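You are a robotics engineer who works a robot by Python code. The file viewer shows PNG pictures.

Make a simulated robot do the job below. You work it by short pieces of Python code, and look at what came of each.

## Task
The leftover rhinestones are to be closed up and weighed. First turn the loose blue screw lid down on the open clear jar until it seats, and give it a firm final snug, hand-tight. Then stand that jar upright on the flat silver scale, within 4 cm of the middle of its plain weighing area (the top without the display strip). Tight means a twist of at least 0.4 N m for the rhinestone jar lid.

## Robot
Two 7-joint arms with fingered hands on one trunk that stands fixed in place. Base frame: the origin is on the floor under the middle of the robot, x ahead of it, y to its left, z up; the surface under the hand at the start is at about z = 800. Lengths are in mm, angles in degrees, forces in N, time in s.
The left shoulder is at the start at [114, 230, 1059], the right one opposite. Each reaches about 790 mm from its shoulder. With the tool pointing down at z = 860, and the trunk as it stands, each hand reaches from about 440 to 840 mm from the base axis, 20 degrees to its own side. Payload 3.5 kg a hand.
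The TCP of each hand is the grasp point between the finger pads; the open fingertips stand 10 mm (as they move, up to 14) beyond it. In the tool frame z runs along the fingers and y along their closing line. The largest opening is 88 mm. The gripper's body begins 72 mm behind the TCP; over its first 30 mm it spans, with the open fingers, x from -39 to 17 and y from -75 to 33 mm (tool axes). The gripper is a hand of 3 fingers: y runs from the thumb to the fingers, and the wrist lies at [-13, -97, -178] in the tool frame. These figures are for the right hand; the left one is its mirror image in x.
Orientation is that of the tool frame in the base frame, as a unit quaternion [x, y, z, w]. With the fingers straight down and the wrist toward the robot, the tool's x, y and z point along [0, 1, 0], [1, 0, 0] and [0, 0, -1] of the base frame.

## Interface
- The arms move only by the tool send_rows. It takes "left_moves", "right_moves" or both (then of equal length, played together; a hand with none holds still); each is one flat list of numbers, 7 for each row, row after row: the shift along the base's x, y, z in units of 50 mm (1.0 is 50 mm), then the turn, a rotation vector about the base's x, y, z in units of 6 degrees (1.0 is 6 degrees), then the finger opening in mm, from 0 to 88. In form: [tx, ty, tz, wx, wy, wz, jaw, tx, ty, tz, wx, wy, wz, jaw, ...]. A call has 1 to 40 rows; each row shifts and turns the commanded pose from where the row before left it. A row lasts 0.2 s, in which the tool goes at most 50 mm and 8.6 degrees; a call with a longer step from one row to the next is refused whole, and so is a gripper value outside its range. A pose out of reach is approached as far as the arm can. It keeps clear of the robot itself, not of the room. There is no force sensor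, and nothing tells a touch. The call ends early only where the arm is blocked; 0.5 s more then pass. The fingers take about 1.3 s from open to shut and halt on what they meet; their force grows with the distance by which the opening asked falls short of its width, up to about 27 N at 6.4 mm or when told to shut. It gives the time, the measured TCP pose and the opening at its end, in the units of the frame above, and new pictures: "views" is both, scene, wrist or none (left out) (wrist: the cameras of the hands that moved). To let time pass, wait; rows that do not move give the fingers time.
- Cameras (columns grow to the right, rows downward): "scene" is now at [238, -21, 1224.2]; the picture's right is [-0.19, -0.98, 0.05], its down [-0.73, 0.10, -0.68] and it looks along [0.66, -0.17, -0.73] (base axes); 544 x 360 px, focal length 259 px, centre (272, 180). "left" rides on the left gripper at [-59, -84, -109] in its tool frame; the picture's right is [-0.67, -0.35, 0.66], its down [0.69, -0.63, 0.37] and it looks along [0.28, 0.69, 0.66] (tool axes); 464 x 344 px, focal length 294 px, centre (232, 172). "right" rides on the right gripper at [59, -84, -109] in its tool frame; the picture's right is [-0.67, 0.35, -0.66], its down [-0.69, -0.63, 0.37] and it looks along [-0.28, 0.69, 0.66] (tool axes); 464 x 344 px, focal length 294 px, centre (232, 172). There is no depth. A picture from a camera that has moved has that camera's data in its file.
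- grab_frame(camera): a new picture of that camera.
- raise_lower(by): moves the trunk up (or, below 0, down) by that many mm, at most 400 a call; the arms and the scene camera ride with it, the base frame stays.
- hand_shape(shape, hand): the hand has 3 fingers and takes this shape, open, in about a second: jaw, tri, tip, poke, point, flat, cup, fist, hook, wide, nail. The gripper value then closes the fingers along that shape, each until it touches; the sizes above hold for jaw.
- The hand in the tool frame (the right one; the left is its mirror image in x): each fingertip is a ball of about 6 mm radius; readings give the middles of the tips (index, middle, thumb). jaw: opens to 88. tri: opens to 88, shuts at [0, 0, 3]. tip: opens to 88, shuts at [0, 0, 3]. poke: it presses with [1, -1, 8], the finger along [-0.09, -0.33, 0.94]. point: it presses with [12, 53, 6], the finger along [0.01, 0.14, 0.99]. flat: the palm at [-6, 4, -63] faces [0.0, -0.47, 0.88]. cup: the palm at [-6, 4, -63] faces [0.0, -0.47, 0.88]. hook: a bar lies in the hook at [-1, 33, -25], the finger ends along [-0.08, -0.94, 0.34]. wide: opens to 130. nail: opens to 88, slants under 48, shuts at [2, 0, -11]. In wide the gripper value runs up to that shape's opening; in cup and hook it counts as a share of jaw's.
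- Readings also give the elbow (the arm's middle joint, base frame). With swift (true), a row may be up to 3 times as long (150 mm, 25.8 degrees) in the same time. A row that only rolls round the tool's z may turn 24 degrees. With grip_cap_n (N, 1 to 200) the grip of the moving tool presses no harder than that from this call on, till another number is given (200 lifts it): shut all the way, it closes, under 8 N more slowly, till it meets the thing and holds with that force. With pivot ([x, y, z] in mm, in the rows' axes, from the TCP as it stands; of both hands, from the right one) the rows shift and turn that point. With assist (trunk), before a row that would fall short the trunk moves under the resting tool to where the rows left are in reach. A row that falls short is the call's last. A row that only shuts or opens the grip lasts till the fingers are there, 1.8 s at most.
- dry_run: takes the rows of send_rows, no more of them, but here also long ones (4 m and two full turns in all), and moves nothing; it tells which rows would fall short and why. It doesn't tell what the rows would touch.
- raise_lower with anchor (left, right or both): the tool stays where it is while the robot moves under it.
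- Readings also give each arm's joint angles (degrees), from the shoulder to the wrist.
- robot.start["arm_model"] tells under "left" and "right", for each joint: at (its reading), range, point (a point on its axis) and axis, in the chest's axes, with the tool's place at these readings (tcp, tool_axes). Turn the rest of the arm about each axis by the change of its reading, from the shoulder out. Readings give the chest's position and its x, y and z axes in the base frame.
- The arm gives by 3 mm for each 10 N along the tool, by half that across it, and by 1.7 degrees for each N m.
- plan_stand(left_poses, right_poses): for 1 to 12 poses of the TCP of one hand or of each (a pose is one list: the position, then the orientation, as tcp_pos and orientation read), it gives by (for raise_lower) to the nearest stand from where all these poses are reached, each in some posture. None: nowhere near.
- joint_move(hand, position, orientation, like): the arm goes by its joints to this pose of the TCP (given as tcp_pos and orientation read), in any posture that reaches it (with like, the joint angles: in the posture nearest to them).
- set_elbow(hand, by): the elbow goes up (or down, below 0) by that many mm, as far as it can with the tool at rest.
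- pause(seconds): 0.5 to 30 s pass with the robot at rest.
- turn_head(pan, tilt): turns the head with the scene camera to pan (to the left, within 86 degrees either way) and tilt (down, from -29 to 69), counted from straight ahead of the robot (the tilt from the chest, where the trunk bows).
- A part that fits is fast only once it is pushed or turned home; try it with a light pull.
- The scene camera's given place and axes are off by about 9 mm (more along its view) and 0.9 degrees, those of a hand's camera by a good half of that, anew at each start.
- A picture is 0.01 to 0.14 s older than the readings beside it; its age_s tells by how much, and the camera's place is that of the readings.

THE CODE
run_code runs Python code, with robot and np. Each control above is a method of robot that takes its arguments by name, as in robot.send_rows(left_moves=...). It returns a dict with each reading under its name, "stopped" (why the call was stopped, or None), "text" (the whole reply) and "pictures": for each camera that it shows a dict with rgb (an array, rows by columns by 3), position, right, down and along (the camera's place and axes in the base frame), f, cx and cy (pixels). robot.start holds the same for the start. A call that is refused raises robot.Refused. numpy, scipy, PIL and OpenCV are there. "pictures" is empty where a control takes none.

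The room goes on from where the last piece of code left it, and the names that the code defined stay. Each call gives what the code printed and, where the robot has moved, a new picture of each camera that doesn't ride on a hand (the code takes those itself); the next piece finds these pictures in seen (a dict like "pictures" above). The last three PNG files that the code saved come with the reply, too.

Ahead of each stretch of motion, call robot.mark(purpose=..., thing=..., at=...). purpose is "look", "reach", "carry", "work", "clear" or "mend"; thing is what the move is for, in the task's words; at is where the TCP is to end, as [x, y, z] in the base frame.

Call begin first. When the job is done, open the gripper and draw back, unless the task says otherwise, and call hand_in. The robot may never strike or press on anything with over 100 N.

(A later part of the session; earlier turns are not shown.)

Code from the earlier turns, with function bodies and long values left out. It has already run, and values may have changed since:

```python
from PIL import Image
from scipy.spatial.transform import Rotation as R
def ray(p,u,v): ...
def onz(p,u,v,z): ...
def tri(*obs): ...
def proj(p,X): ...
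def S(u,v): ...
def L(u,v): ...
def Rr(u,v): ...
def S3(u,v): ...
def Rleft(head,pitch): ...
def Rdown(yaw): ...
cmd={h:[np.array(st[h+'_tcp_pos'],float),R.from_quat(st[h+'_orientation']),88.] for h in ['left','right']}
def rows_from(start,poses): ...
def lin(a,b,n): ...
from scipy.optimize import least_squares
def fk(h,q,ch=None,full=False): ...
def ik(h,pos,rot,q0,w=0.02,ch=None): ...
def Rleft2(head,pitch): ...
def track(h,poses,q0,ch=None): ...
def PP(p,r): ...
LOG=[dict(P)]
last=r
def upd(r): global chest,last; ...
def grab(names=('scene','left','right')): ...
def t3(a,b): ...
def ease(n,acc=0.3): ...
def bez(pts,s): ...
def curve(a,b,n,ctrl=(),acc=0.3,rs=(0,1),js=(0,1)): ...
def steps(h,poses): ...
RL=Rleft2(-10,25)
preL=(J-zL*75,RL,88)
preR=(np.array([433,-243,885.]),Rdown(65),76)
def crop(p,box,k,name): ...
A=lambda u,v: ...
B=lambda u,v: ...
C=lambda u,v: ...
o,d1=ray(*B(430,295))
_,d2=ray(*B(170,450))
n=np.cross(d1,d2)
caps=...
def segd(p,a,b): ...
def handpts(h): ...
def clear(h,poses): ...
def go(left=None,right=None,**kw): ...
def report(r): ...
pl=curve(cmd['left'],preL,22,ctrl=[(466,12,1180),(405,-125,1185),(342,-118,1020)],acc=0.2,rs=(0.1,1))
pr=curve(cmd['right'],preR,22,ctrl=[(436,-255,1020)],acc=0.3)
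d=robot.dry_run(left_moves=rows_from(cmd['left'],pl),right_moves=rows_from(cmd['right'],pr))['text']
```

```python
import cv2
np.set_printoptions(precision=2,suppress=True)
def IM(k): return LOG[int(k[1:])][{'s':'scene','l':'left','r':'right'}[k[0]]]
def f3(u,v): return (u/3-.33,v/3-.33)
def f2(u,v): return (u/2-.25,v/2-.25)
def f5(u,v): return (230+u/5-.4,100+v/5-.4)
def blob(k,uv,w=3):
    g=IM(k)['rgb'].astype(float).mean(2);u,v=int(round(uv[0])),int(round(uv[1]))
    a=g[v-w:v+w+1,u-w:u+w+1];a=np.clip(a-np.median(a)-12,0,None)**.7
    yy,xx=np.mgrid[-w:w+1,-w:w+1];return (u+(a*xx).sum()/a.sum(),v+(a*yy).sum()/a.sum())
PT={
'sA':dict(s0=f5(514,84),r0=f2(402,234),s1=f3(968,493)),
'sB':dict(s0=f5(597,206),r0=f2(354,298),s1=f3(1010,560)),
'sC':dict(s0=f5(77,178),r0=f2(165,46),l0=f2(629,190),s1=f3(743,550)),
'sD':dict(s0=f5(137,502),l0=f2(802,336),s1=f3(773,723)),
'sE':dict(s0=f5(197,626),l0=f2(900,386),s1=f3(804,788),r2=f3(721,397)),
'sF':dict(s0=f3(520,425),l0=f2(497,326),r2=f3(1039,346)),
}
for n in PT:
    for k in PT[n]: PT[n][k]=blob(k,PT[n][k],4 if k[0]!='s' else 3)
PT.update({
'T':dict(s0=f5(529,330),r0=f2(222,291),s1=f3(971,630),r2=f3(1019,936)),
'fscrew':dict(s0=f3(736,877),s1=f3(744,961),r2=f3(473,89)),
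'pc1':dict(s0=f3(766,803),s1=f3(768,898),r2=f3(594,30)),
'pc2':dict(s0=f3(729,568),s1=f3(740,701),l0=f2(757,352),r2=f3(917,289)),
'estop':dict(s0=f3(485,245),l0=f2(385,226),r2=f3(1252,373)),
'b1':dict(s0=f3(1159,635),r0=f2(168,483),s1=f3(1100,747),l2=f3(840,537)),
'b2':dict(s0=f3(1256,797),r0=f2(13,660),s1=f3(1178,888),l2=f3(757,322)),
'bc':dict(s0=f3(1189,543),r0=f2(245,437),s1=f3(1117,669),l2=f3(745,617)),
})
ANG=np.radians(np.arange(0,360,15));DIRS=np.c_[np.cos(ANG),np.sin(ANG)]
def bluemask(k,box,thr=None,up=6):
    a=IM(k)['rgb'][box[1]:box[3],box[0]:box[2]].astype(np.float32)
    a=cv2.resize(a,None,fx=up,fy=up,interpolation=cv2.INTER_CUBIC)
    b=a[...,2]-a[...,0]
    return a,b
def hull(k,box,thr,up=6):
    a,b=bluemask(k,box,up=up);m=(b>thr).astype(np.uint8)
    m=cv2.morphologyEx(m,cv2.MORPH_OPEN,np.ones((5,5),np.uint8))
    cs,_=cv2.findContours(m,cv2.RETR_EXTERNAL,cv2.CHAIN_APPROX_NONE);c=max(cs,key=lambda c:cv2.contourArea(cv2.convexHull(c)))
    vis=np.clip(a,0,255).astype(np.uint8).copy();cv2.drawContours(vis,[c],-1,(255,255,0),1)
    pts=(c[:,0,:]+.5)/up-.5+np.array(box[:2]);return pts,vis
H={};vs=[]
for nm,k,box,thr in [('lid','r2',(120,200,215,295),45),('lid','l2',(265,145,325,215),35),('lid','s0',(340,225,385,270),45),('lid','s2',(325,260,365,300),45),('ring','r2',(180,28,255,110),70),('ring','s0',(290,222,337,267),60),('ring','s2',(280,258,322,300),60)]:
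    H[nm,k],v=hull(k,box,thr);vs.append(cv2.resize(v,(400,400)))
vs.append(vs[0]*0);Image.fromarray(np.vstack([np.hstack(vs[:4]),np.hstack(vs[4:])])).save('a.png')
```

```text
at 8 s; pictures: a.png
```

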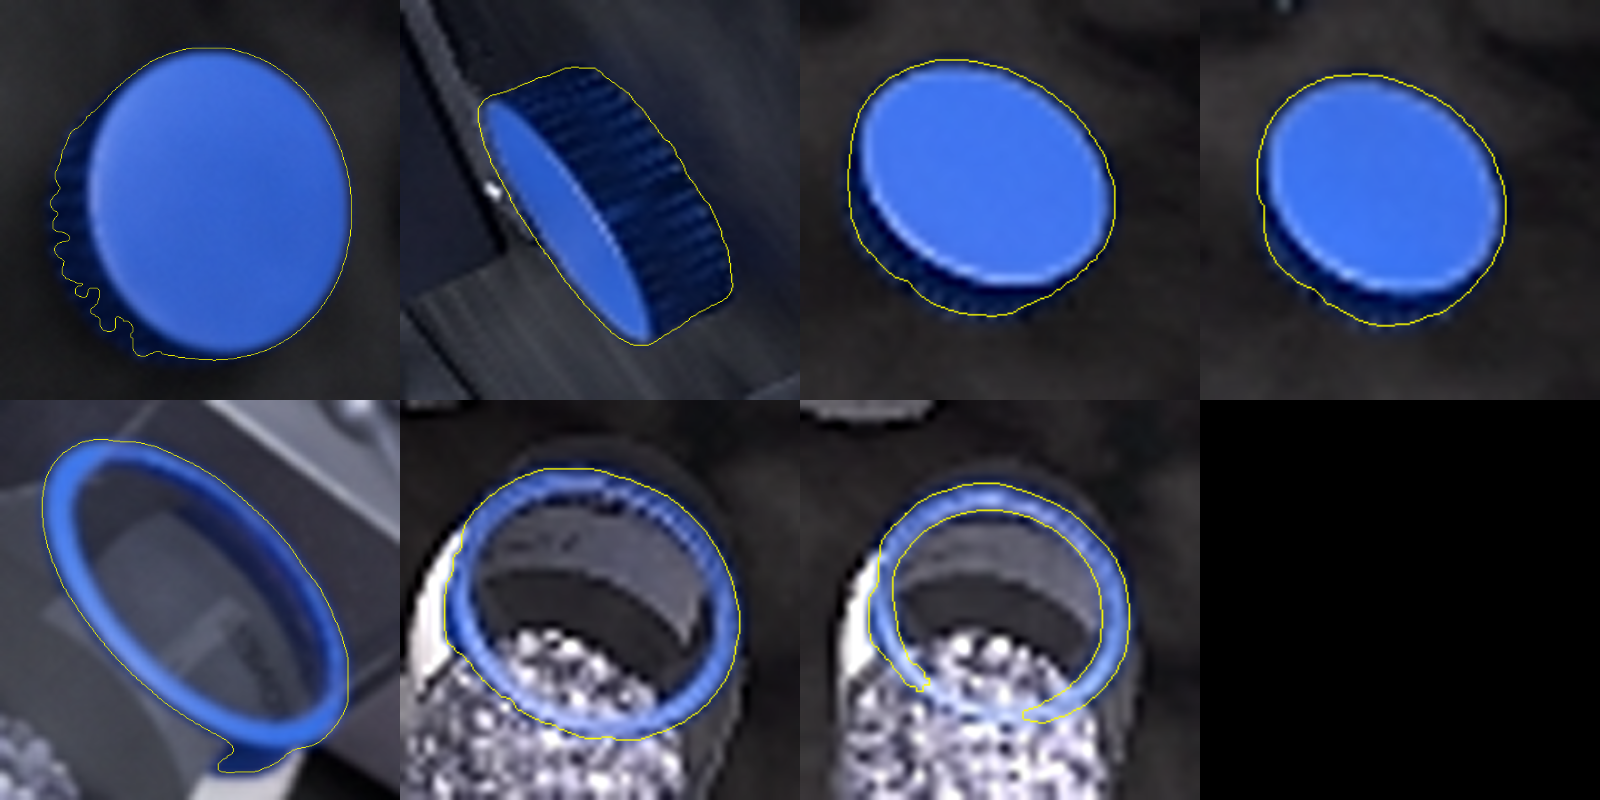

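```python
def hullB(k,box,thr,up=6):
    a,b=bluemask(k,box,up=up);m=((a[...,2]>thr)&(b>45)).astype(np.uint8)
    m=cv2.morphologyEx(m,cv2.MORPH_OPEN,np.ones((5,5),np.uint8))
    cs,_=cv2.findContours(m,cv2.RETR_EXTERNAL,cv2.CHAIN_APPROX_NONE);c=max(cs,key=lambda c:cv2.contourArea(cv2.convexHull(c)))
    vis=np.clip(a,0,255).astype(np.uint8).copy();cv2.drawContours(vis,[c],-1,(255,255,0),1)
    return (c[:,0,:]+.5)/up-.5+np.array(box[:2]),vis
HT={};vs=[]
for nm,k,box,thr in [('lid','r2',(120,200,215,295),135),('lid','s0',(340,225,385,270),145),('lid','s2',(325,260,365,300),145),('ring','r2',(180,28,255,110),160),('ring','s0',(290,222,337,267),140),('ring','s2',(280,258,322,300),140)]:
    HT[nm,k],v=hullB(k,box,thr);vs.append(cv2.resize(v,(400,400)))
Image.fromarray(np.vstack([np.hstack(vs[:3]),np.hstack(vs[3:])])).save('a.png')
CAL={'s':np.zeros(6),'l':np.zeros(6),'r':np.zeros(6)}
def cam(k,cal=None):
    p=IM(k);c=(cal or CAL)[k[0]];M=np.c_[p['right'],p['down'],p['along']]
    M2=M@R.from_rotvec(np.radians(c[3:])).as_matrix()
    return dict(position=p['position']+M@c[:3],right=M2[:,0],down=M2[:,1],along=M2[:,2],f=p['f'],cx=p['cx']-.5,cy=p['cy']-.5,rgb=p['rgb'])
def projN(p,X):
    d=np.atleast_2d(X)-p['position'];z=d@p['along']
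    return np.c_[p['cx']+p['f']*(d@p['right'])/z,p['cy']+p['f']*(d@p['down'])/z]
TH=np.linspace(0,2*np.pi,90,endpoint=False)
def circ(x,y,z,r): return np.c_[x+r*np.cos(TH),y+r*np.sin(TH),np.full_like(TH,z)]
def sup(pts): return (pts@DIRS.T).max(0)
def solve():
    names=list(PT)
    x0=np.r_[np.zeros(18),[434,-244,816,26,800],[409,-133,890,24],np.concatenate([tri(*[(IM(k),*uv) for k,uv in PT[n].items()])[0] for n in names])]
    def f(x,verbose=False):
        cal={'s':x[:6],'l':x[6:12],'r':x[12:18]};cs={}
        def cm(k):
            if k not in cs: cs[k]=cam(k,cal)
            return cs[k]
        res=[x[:3]/6,x[3:6]/.55,x[6:9]/3,x[9:12]/.32,x[12:15]/3,x[15:18]/.32]
        lid=x[18:23];ring=x[23:27]
        for (nm,k),pts in HT.items():
            c=circ(*lid[:3],lid[3]-.7) if nm=='lid' else circ(*ring)
            e=sup(projN(cm(k),c))-sup(pts);res.append(e/1.0)
            if verbose: print(nm,k,e.mean().round(2),e.std().round(2))
        c=np.vstack([circ(*lid[:4]),circ(lid[0],lid[1],lid[4],lid[3])]);e=sup(projN(cm('l2'),c))+.3-sup(H['lid','l2']);res.append(e/1.0)
        if verbose: print('lid l2',e.mean().round(2),e.std().round(2))
        for i,n in enumerate(names):
            X=x[27+3*i:30+3*i];es=[]
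            for k,uv in PT[n].items():
                e=projN(cm(k),X)[0]-uv;res.append(e/(0.5 if n[0]=='s' else 0.9));es.append((k,e.round(1).tolist()))
            if n[0]=='s': res.append([(X[2]-lid[4]-2)/1.5])
            if verbose: print(n,X,es)
        return np.concatenate(res)
    s=least_squares(f,x0,loss='soft_l1',f_scale=1.5);f(s.x,True);x=s.x
    sd=np.sqrt(np.diag(np.linalg.inv(s.jac.T@s.jac)))
    print('cal',x[:18].reshape(3,6));print('lid',x[18:23],sd[18:23],'ring',x[23:27],sd[23:27]);return x
x=solve();CAL={'s':x[:6],'l':x[6:12],'r':x[12:18]}
```

```text
lid r2 -0.13 0.13
lid s0 -0.07 0.12
lid s2 -0.09 0.07
ring r2 0.03 0.32
ring s0 0.02 0.15
ring s2 -0.13 0.24
lid l2 0.28 0.56
sA [ 852.5  -334.01  801.05] [('s0', [0.0, -0.2]), ('r0', [-0.2, 0.1]), ('s1', [0.0, -0.1])]
sB [ 734.86 -337.56  800.83] [('s0', [0.3, -0.0]), ('r0', [-0.1, -0.2]), ('s1', [0.0, 0.1])]
sC [797.09 -68.9  801.19] [('s0', [-0.0, 0.1]), ('r0', [0.0, -0.1]), ('l0', [-0.1, -0.0]), ('s1', [0.1, -0.0])]
sD [575.42 -66.81 801.05] [('s0', [0.1, -0.1]), ('l0', [0.1, 0.1]), ('s1', [-0.1, -0.1])]
sE [511.86 -80.57 800.  ] [('s0', [0.2, 0.2]), ('l0', [-0.1, -0.0]), ('s1', [0.1, 0.1]), ('r2', [0.2, -0.1])]
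sF [795.71 114.98 801.86] [('s0', [-0.2, -0.0]), ('l0', [0.1, 0.1]), ('r2', [0.0, 0.2])]
T [ 632.   -256.52  818.69] [('s0', [0.1, 0.2]), ('r0', [0.1, -0.1]), ('s1', [0.2, -0.3]), ('r2', [-0.1, -0.1])]
fscrew [392.46 -20.32 807.2 ] [('s0', [0.0, 0.1]), ('s1', [0.0, 0.1]), ('r2', [0.1, 0.0])]
pc1 [405.62 -38.46 859.82] [('s0', [0.1, -0.1]), ('s1', [-0.2, -0.4]), ('r2', [-0.3, -0.0])]
pc2 [558.51 -37.55 859.99] [('s0', [-0.1, 0.0]), ('s1', [-1.0, -0.8]), ('l0', [0.4, -0.3]), ('r2', [-0.3, -0.1])]
estop [959.   137.42 881.13] [('s0', [-0.2, 0.4]), ('l0', [0.1, 0.2]), ('r2', [0.5, 0.2])]
b1 [ 504.37 -321.91  801.32] [('s0', [-0.2, 0.1]), ('r0', [0.1, -0.8]), ('s1', [-0.2, 0.1]), ('l2', [-0.4, -1.0])]
b2 [ 387.17 -322.59  801.79] [('s0', [0.5, -0.1]), ('r0', [-0.3, 0.1]), ('s1', [0.3, -0.2]), ('l2', [0.5, 0.4])]
bc [ 533.84 -334.67  859.06] [('s0', [-0.9, 0.4]), ('r0', [0.6, -0.1]), ('s1', [-0.6, 0.5]), ('l2', [-0.8, -0.4])]
cal [[-4.5   0.01  2.81  0.36 -0.64  0.67]
 [ 1.01  0.94 -9.33 -0.02  0.15  0.01]
 [-4.7  -2.9  -0.59  0.65  0.01  0.43]]
lid [ 437.19 -231.07  814.28   25.05  799.27] [0.76 0.95 1.48 0.17 1.45] ring [ 416.47 -124.58  881.75   25.04] [1.03 1.07 1.68 0.18]
at 8 s; pictures: a.png
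```

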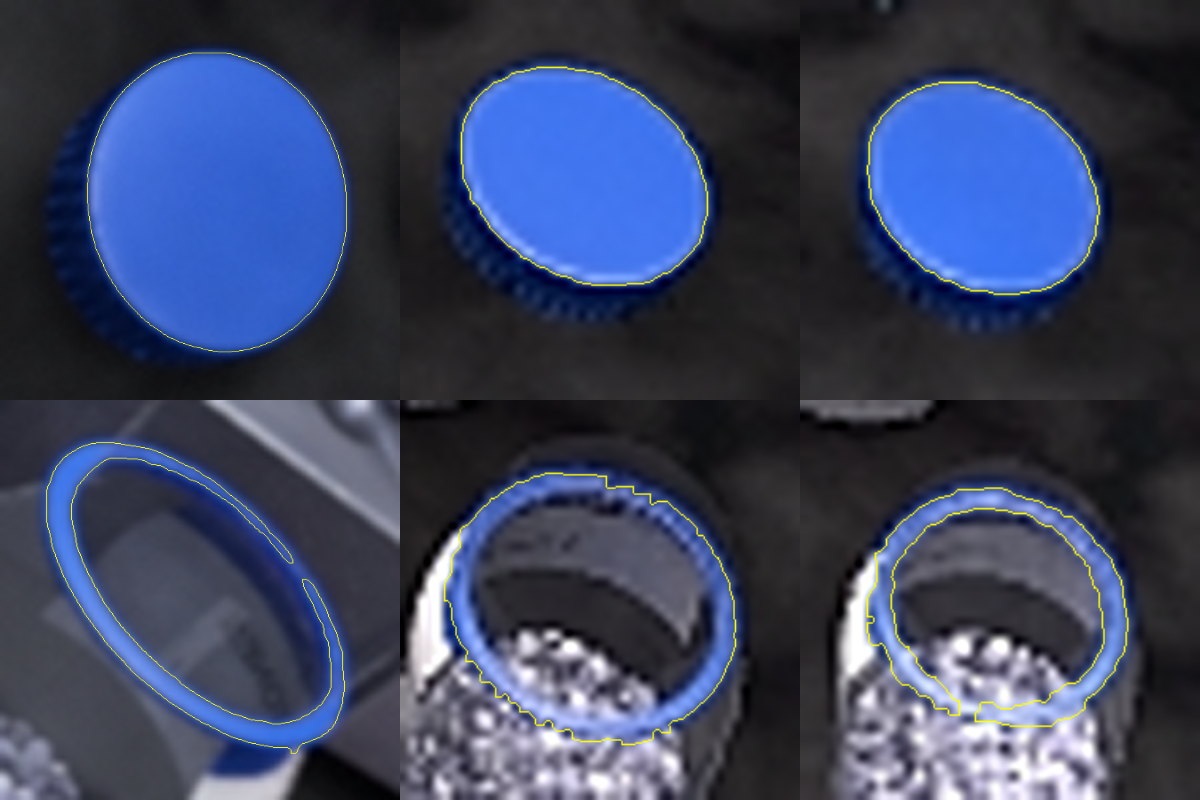

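```python
def view(k,box,z,curves=(),gain=1,gamma=1,name=None):
    p=cam(k);a=p['rgb'][box[1]:box[3],box[0]:box[2]].astype(np.float32)/255
    a=cv2.resize(a,None,fx=z,fy=z,interpolation=cv2.INTER_CUBIC);a=(np.clip(a*gain,0,1)**gamma*255).astype(np.uint8).copy()
    for X,col in curves:
        uv=(projN(p,X)-np.array(box[:2])+.5)*z-.5
        for u,v in uv: cv2.circle(a,(int(round(u)),int(round(v))),1,col,-1)
    if name: Image.fromarray(a).save(name)
    return a
jx,jy=416.5,-124.6
cs=[(circ(jx,jy,881.8,25),(255,255,0)),(circ(jx,jy,895,22),(255,0,0)),(circ(jx,jy,803,31),(0,255,0)),(circ(jx,jy,865,31),(0,255,0))]
view('r2',(115,5,275,165),7,cs,2,.7,'a.png');view('l2',(215,180,415,344),6,cs,2,.7,'b.png');view('s0',(275,215,345,295),13,cs,2,.7,'c.png');
```

```text
at 8 s; pictures: a.png, b.png, c.png
```

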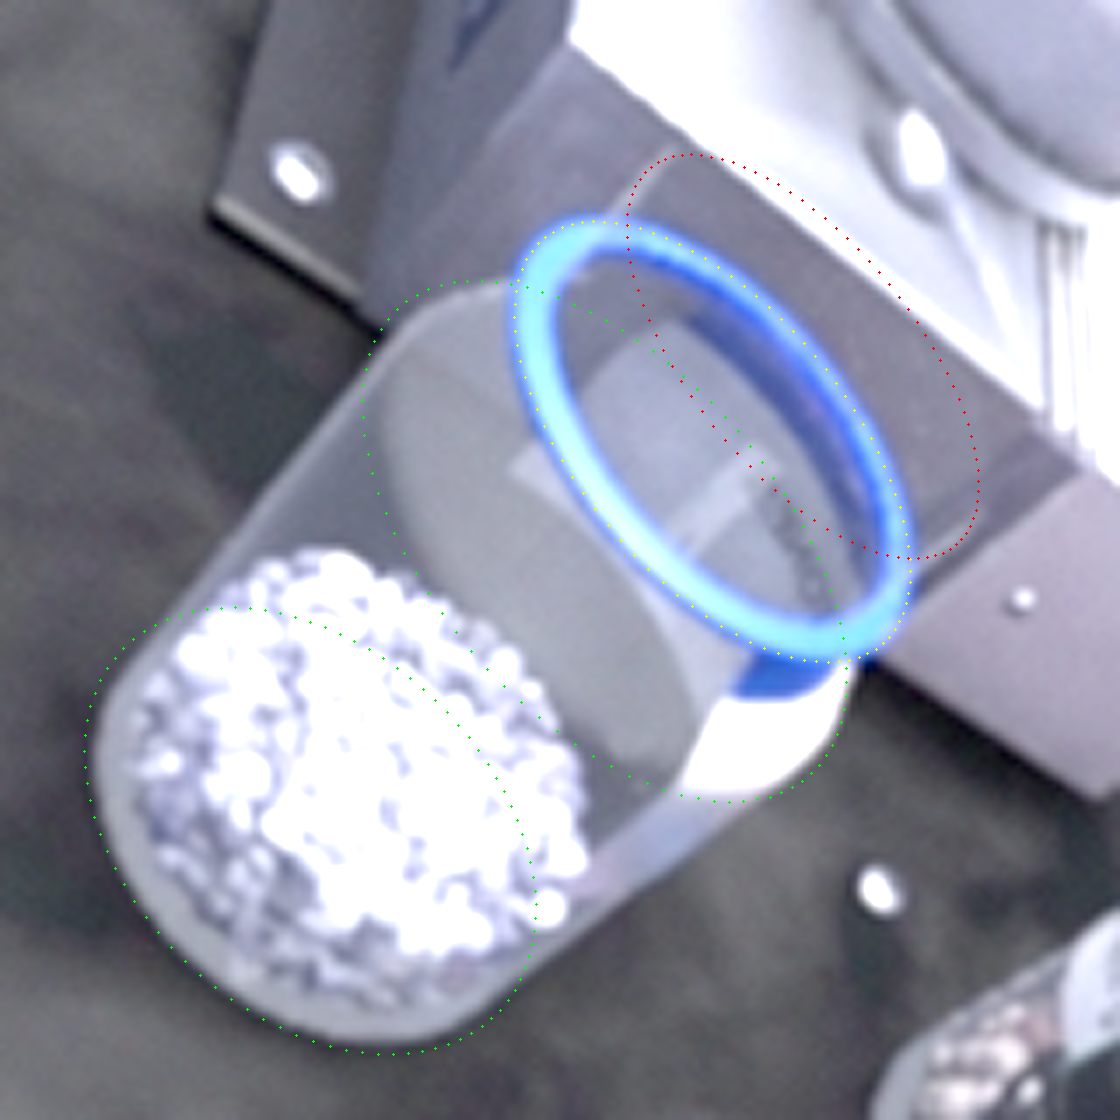

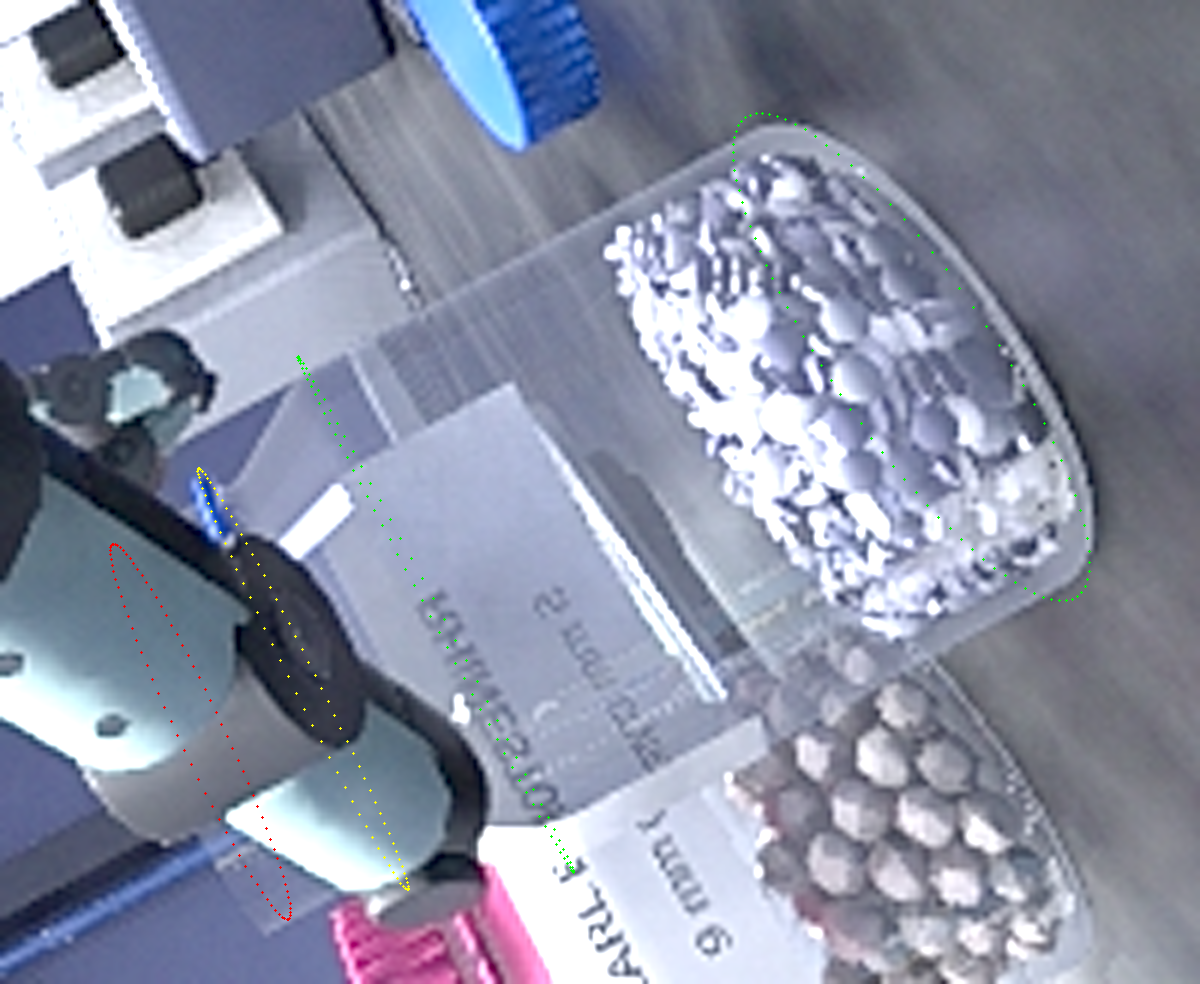

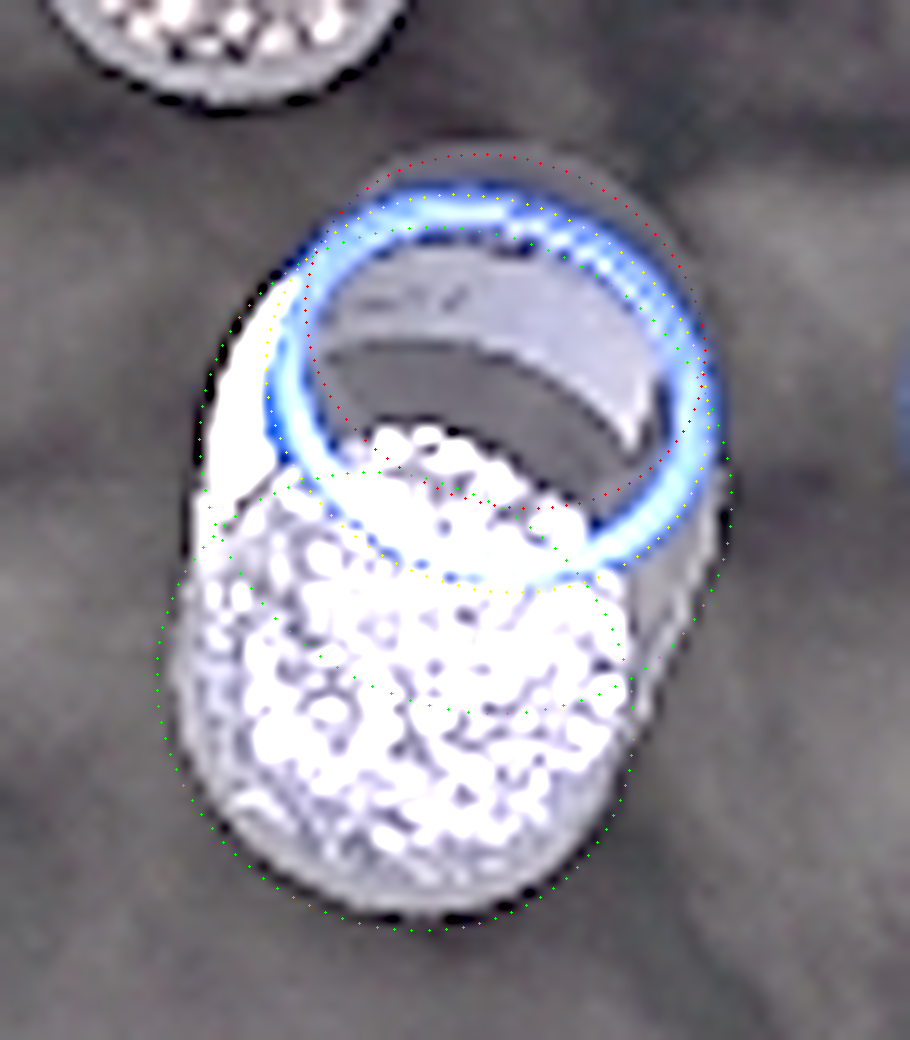

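```python
def off(h): return np.array(last[h+'_tcp_pos'])-cmd[h][0]
gL=(np.array([417.5,-124.8,839.])-off('left'),RL,84)
Ry=Rdown(65)
gR=(np.array([437.2,-231.1,812.3])+Ry.apply([1,0,0])-off('right'),Ry,68)
pl=curve(cmd['left'],gL,7,acc=0.4);pr=curve(cmd['right'],gR,7,ctrl=[gR[0]+[0,0,45]],acc=0.4)
d=robot.dry_run(left_moves=rows_from(cmd['left'],pl),right_moves=rows_from(cmd['right'],pr))['text'];print(d)
if d.startswith('every'):
    robot.mark(purpose='reach',thing='open clear jar (left hand) and blue screw lid (right hand)',at=[437,-231,812])
    r=go(pl,pr)
    D=grab()
    lidc=[(circ(437.2,-231.1,814.3,25),(255,255,0))]
    k=str(len(LOG)-1)
    tips=lambda h:[(np.array(last[h+'_tcp_pos'])+R.from_quat(last[h+'_orientation']).apply(last[h+'_fingertips']),(255,0,0))]
    view('r'+k,(0,0,464,344),3,lidc+cs+tips('right')+tips('left'),name='right.png');view('l'+k,(0,0,464,344),3,lidc+cs+tips('right')+tips('left'),name='left.png')
    print(last['left_fingertips'],last['right_fingertips'])
```

```text
every row is in reach
left fingertips at the last pose, as now bent (base frame): [[409.0, -171.0, 833.0], [415.0, -173.0, 846.0], [427.0, -74.0, 838.0]]
right fingertips at the last pose, as now bent (base frame): [[450.0, -188.0, 809.0], [463.0, -194.0, 809.0], [417.0, -271.0, 810.0]]
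t 9.4 stopped None
left [417.0, -123.9, 839.4] dp [-1.96  0.2   2.4 ] drot [0.2, 0.31, -0.09] gap 78.5 q [103.7, 13.5, -120.5, 113.0, 9.2, -80.2, 79.3] elbow [378.9, 172.8, 1132.7]
right [435.7, -230.3, 812.6] dp [-1.59 -0.22  2.6 ] drot [0.17, -0.27, -0.07] gap 66.4 q [23.3, 56.2, -19.0, 114.1, 98.0, -78.7, -7.1] elbow [162.5, -476.3, 958.6]
[[-5.6, 47.9, 1.9], [8.8, 48.1, 3.0], [-0.3, -48.5, 1.7]] [[5.3, 40.6, 2.9], [-8.9, 40.5, 3.2], [0.4, -40.5, 2.3]]
at 9 s; pictures: scene, right.png, left.png
```

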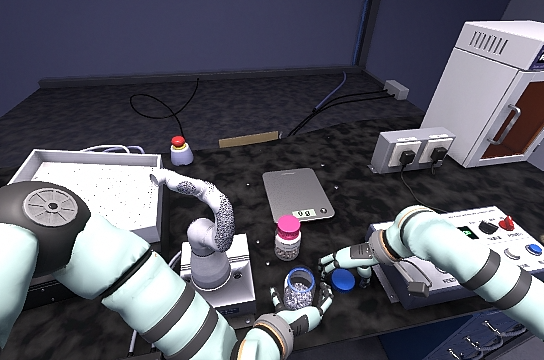

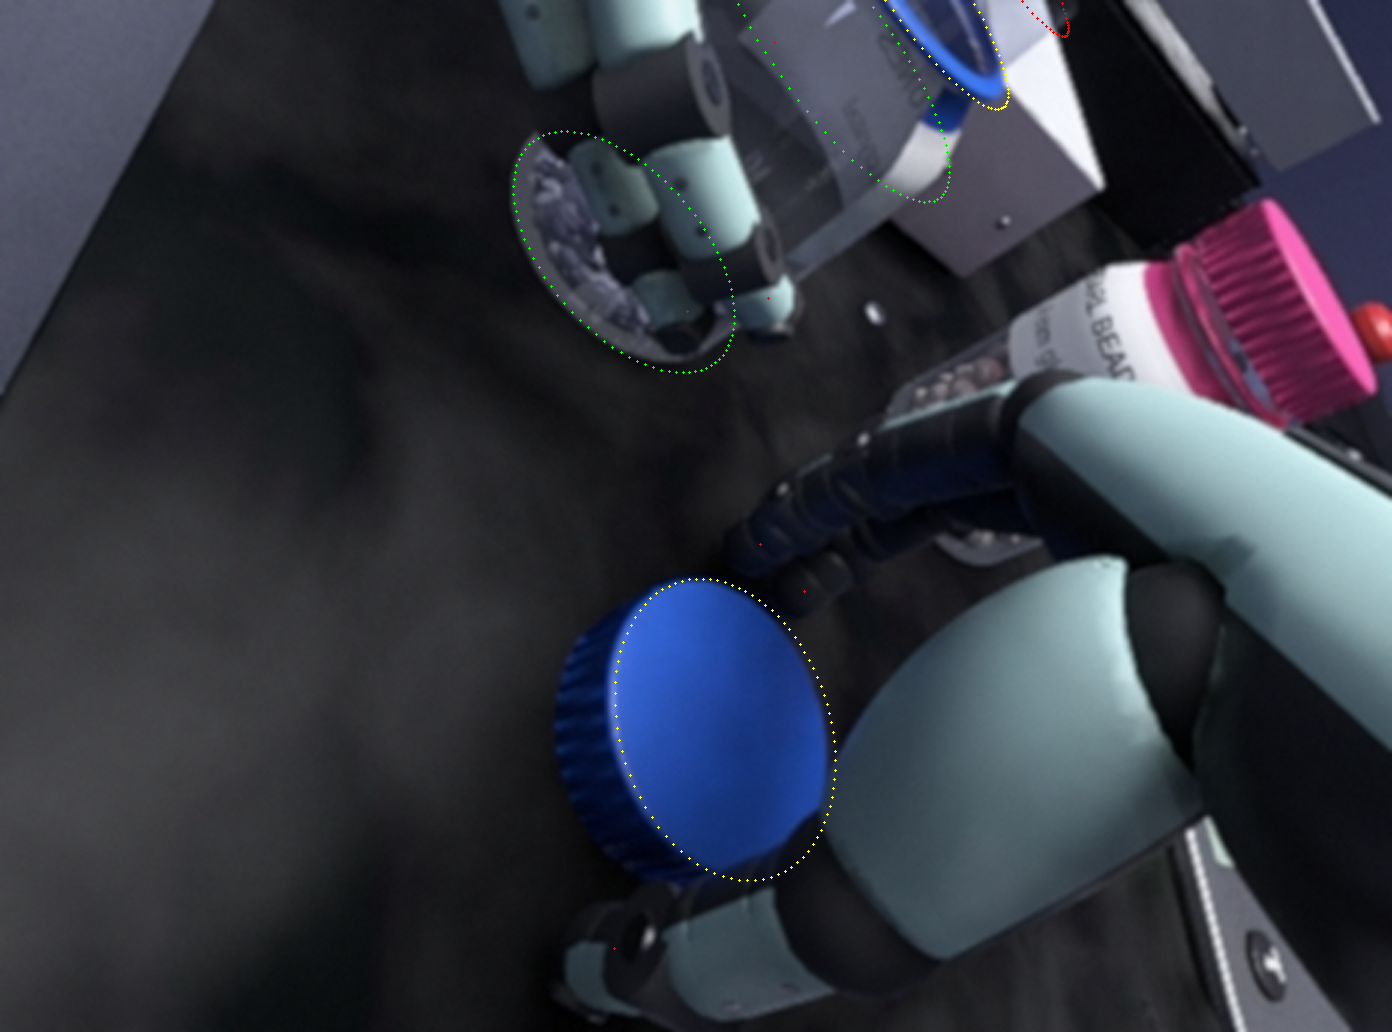

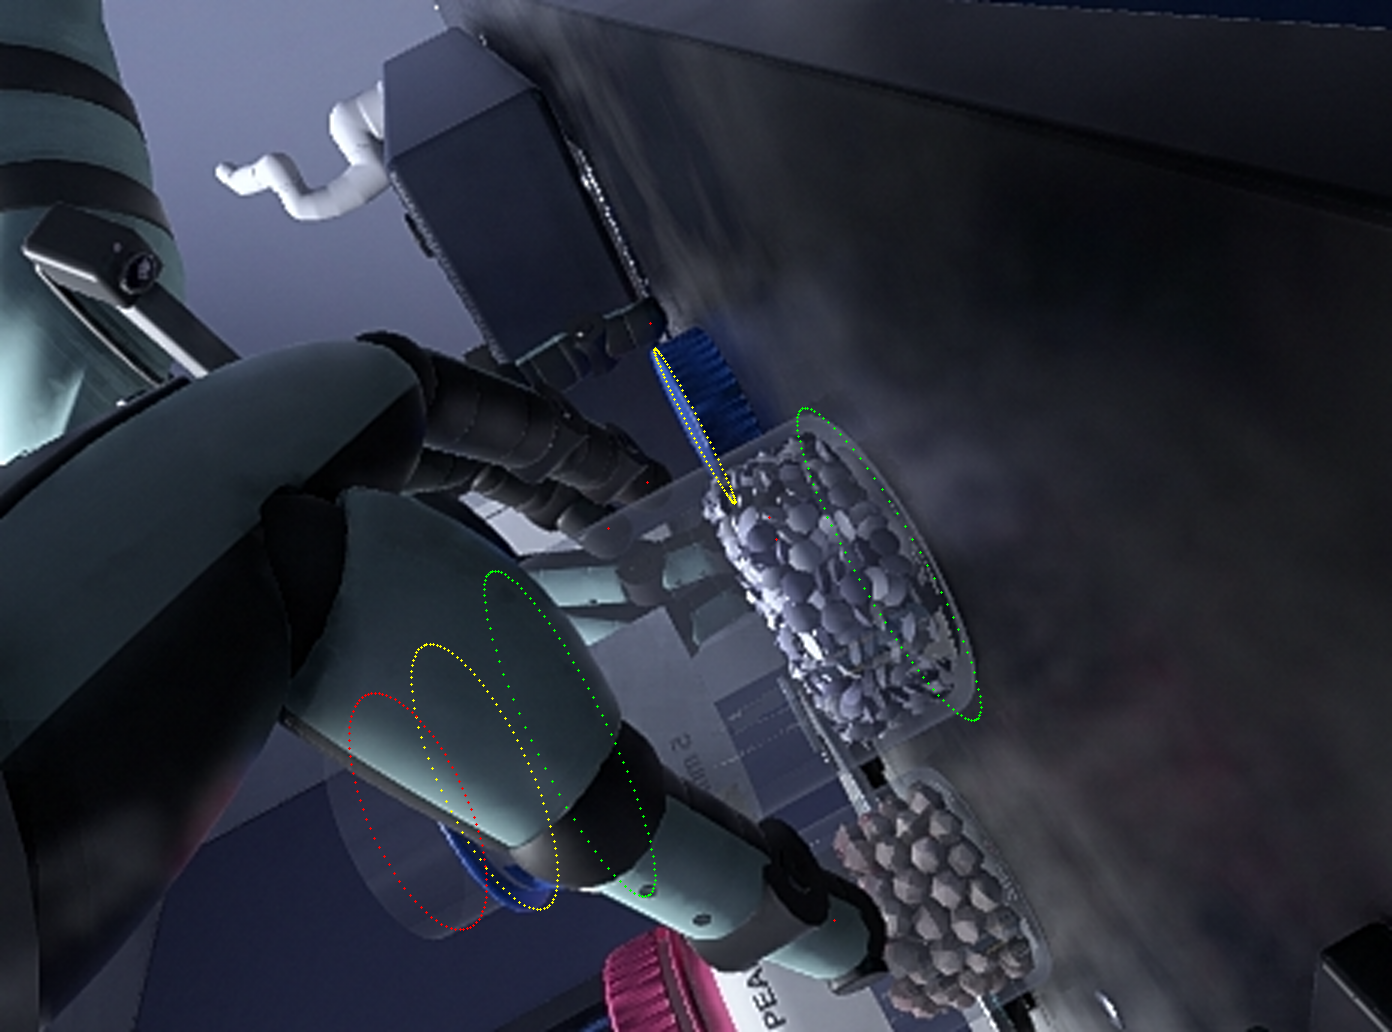

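```python
robot.mark(purpose='reach',thing='open clear jar (left hand) and blue screw lid (right hand)',at=[436,-230,812])
r=go([(cmd['left'][0],cmd['left'][1],0)],[(cmd['right'][0],cmd['right'][1],0)])
D=grab();k=str(len(LOG)-1);print(k,last['left_fingertips'],last['right_fingertips'])
view('r'+k,(0,0,464,344),3,lidc+cs+tips('right')+tips('left'),name='right.png');view('l'+k,(0,0,464,344),3,lidc+cs+tips('right')+tips('left'),name='left.png')
view('s'+k,(260,240,400,340),8,lidc+cs[:1],name='s.png');
```

```text
t 11.1 stopped None
left [416.9, -123.8, 839.5] dp [-2.06  0.3   2.5 ] drot [0.2, 0.31, -0.09] gap 50.8 q [103.7, 13.5, -120.5, 113.0, 9.2, -80.2, 79.4] elbow [378.9, 172.8, 1132.7]
right [435.8, -230.3, 812.8] dp [-1.49 -0.22  2.8 ] drot [0.15, -0.39, -0.07] gap 37.8 q [23.3, 56.2, -19.0, 114.2, 98.0, -78.7, -7.1] elbow [162.5, -476.3, 958.6]
4 [[-5.0, 30.7, 3.3], [9.0, 32.3, 3.2], [-0.1, -31.8, 3.2]] [[6.7, 27.6, 3.4], [-9.6, 28.2, 3.6], [-0.3, -25.8, 2.4]]
at 11 s; pictures: scene, right.png, left.png, s.png
```

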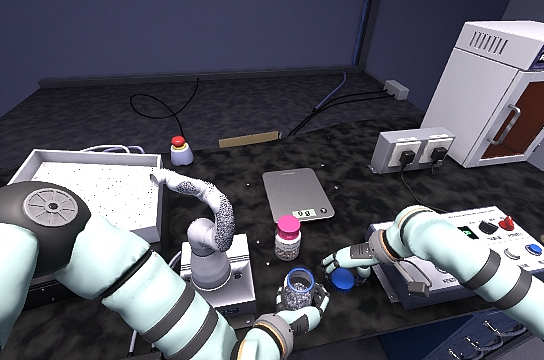

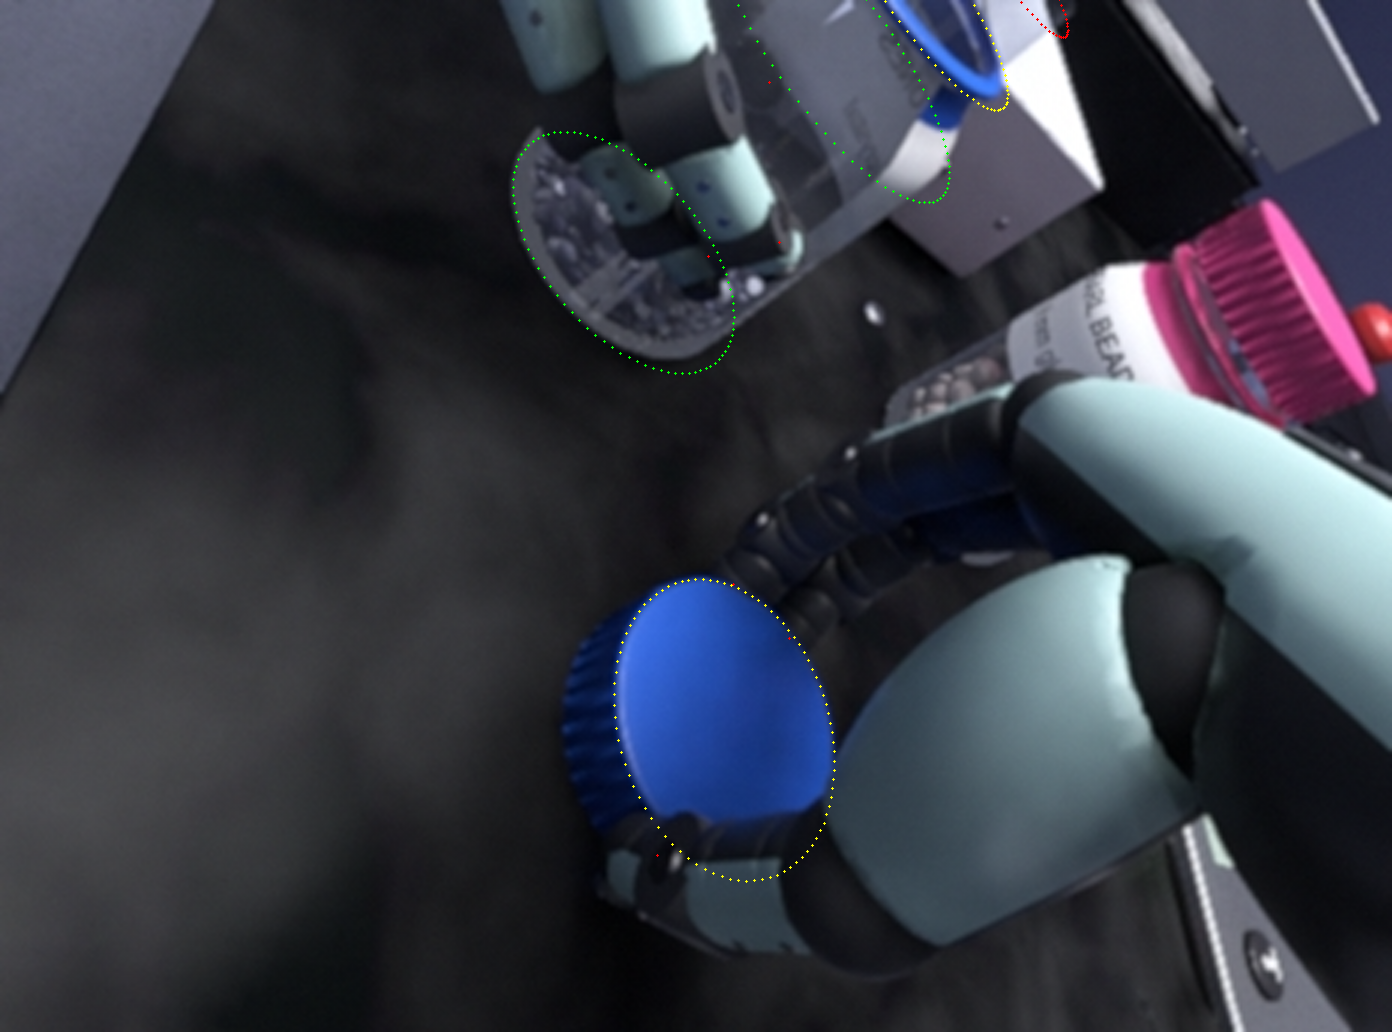

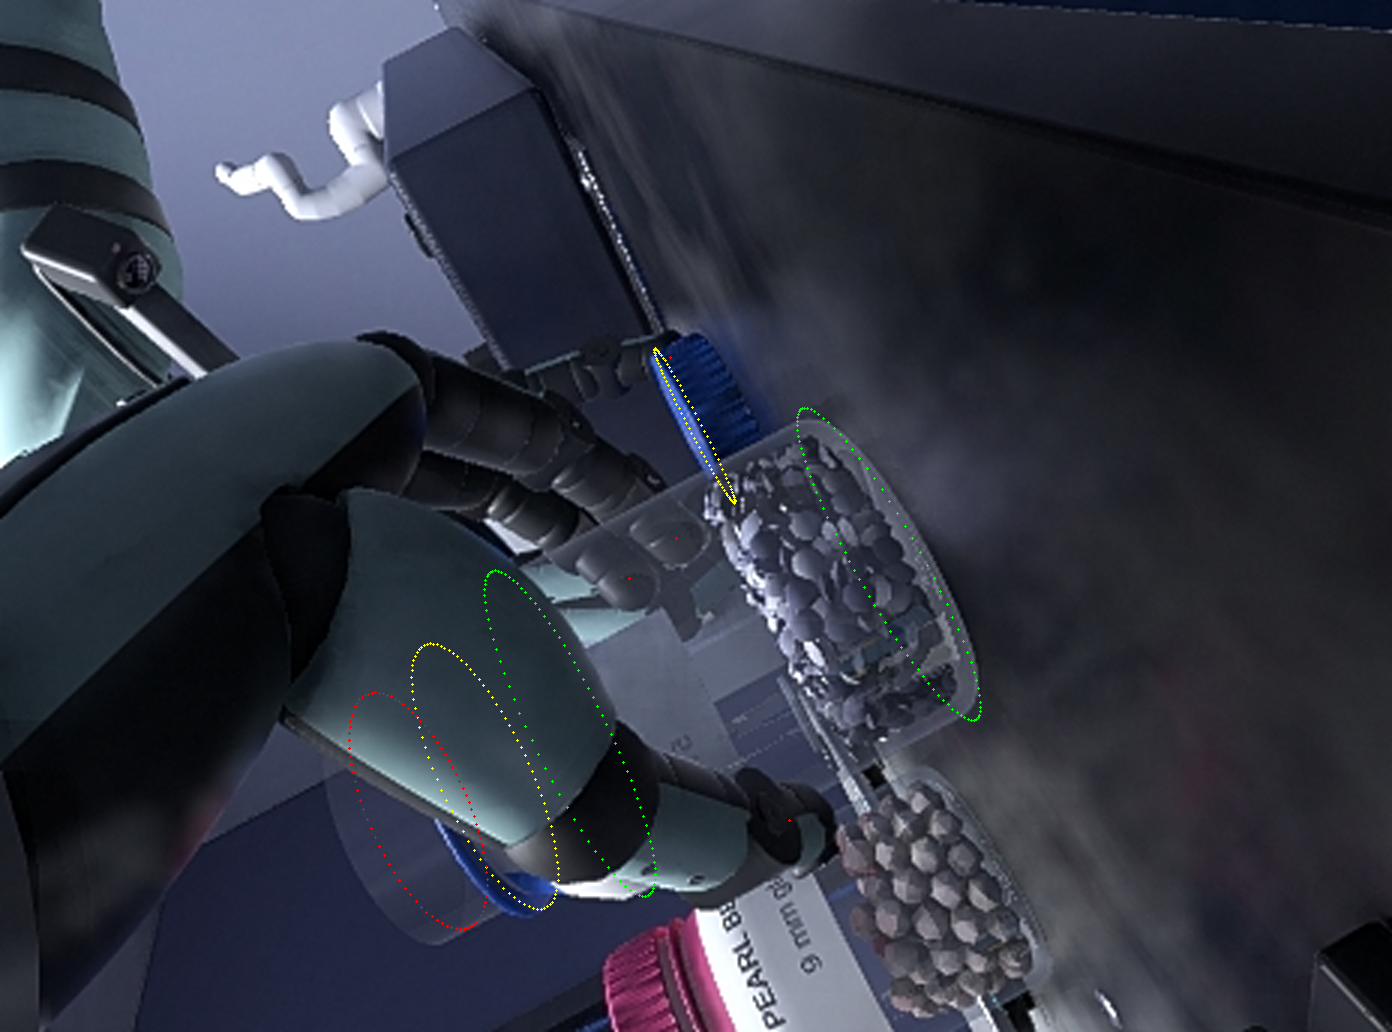

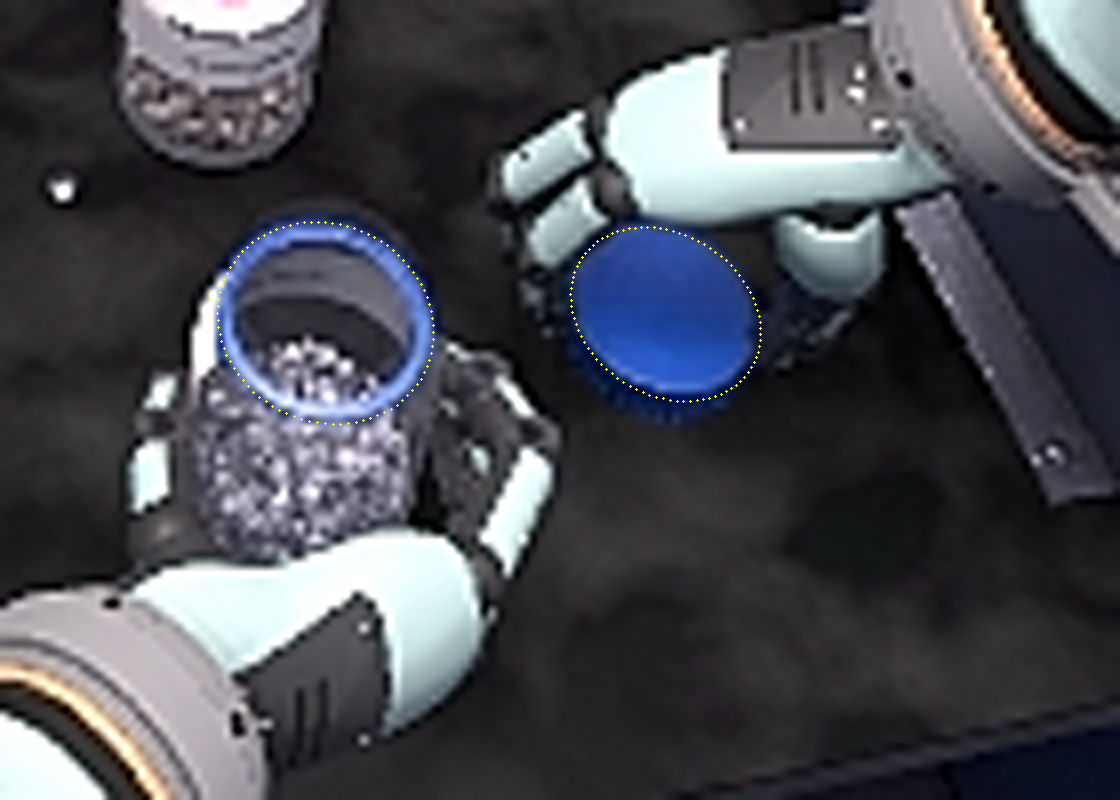

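```python
def pose(h): return np.array(last[h+'_tcp_pos']),R.from_quat(last[h+'_orientation'])
p,rq=pose('right');lid_t=rq.inv().apply(np.array([437.2,-231.1,814.3])-p);print('lid top in tool',lid_t)
Ry=Rdown(160)
hov=(np.array([416.5,-124.0,932.])-Ry.apply(lid_t)-off('right'),Ry,0)
pr=curve(cmd['right'],hov,15,ctrl=[(438,-232,925),(432,-200,950)],acc=0.25)
print(steps('right',pr))
for q in pr: print(q[0])
d=robot.dry_run(right_moves=rows_from(cmd['right'],pr))['text'];print(d)
test=pr+[(hov[0]-[0,0,28],Ry,0)]+[(hov[0]-[0,0,32],Rdown(y),0) for y in np.linspace(160,-10,22)[1:]]
print(robot.dry_run(right_moves=rows_from(cmd['right'],test))['text'])
```

```text
lid top in tool [-1.61 -0.12 -1.49]
(np.float64(16.9), np.float64(7.9))
[ 437.32 -230.13  813.94]
[ 437.34 -230.15  822.39]
[ 437.34 -229.9   835.35]
[ 437.2  -228.94  852.22]
[ 436.89 -227.02  869.  ]
[ 436.3  -223.73  885.56]
[ 435.33 -218.4   901.55]
[ 433.76 -210.04  916.11]
[ 431.44 -197.8   927.39]
[ 428.48 -182.45  933.59]
[ 425.28 -165.96  935.09]
[ 422.07 -149.46  933.47]
[ 419.63 -137.    930.9 ]
[ 418.06 -128.97  928.79]
[ 417.33 -125.25  927.71]
every row is in reach
right fingertips at the last pose, as now bent (base frame): [[388.0, -122.0, 927.0], [393.0, -106.0, 927.0], [440.0, -134.0, 928.0]]
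every row is in reach
right fingertips at the last pose, as now bent (base frame): [[443.0, -124.0, 895.0], [442.0, -140.0, 895.0], [390.0, -121.0, 896.0]]
at 11 s; pictures: scene
```

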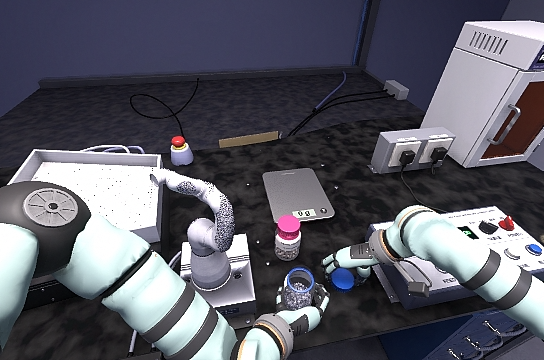

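```python
robot.mark(purpose='carry',thing='blue screw lid',at=[416,-124,930])
r=go(right=pr)
D=grab();k=str(len(LOG)-1);print(k,last['right_fingertips'])
def lidcurves():
    p,rq=pose('right');return [(p+rq.apply(circ(lid_t[0],lid_t[1],lid_t[2]+dz,25)),(255,0,255)) for dz in (0,15)]
cs=[(circ(jx,jy,881.8,25),(255,255,0)),(circ(jx,jy,901,22.3),(255,0,0))]
view('r'+k,(0,0,464,344),3,lidcurves()+cs,name='right.png');view('l'+k,(0,180,240,344),5,lidcurves()+cs,1.5,.8,name='left.png')
view('s'+k,(250,210,370,330),8,lidcurves()+cs,name='s.png');
```

```text
t 14.6 stopped None
left [417.0, -123.7, 839.3] dp [-1.96  0.4   2.3 ] drot [0.2, 0.31, -0.09] gap 42.9 q [103.8, 13.4, -120.3, 113.1, 9.5, -80.4, 79.2] elbow [380.1, 170.1, 1133.7]
right [415.5, -125.1, 929.8] dp [-1.83  0.15  2.09] drot [0.22, 0.29, -0.04] gap 36.0 q [71.6, 45.1, -49.7, 95.5, 163.7, -134.6, -41.1] elbow [339.2, -371.3, 1056.1]
5 [[3.9, 26.8, 4.0], [-8.3, 26.4, 2.9], [0.5, -25.2, 1.4]]
at 15 s; pictures: scene, right.png, left.png, s.png
```

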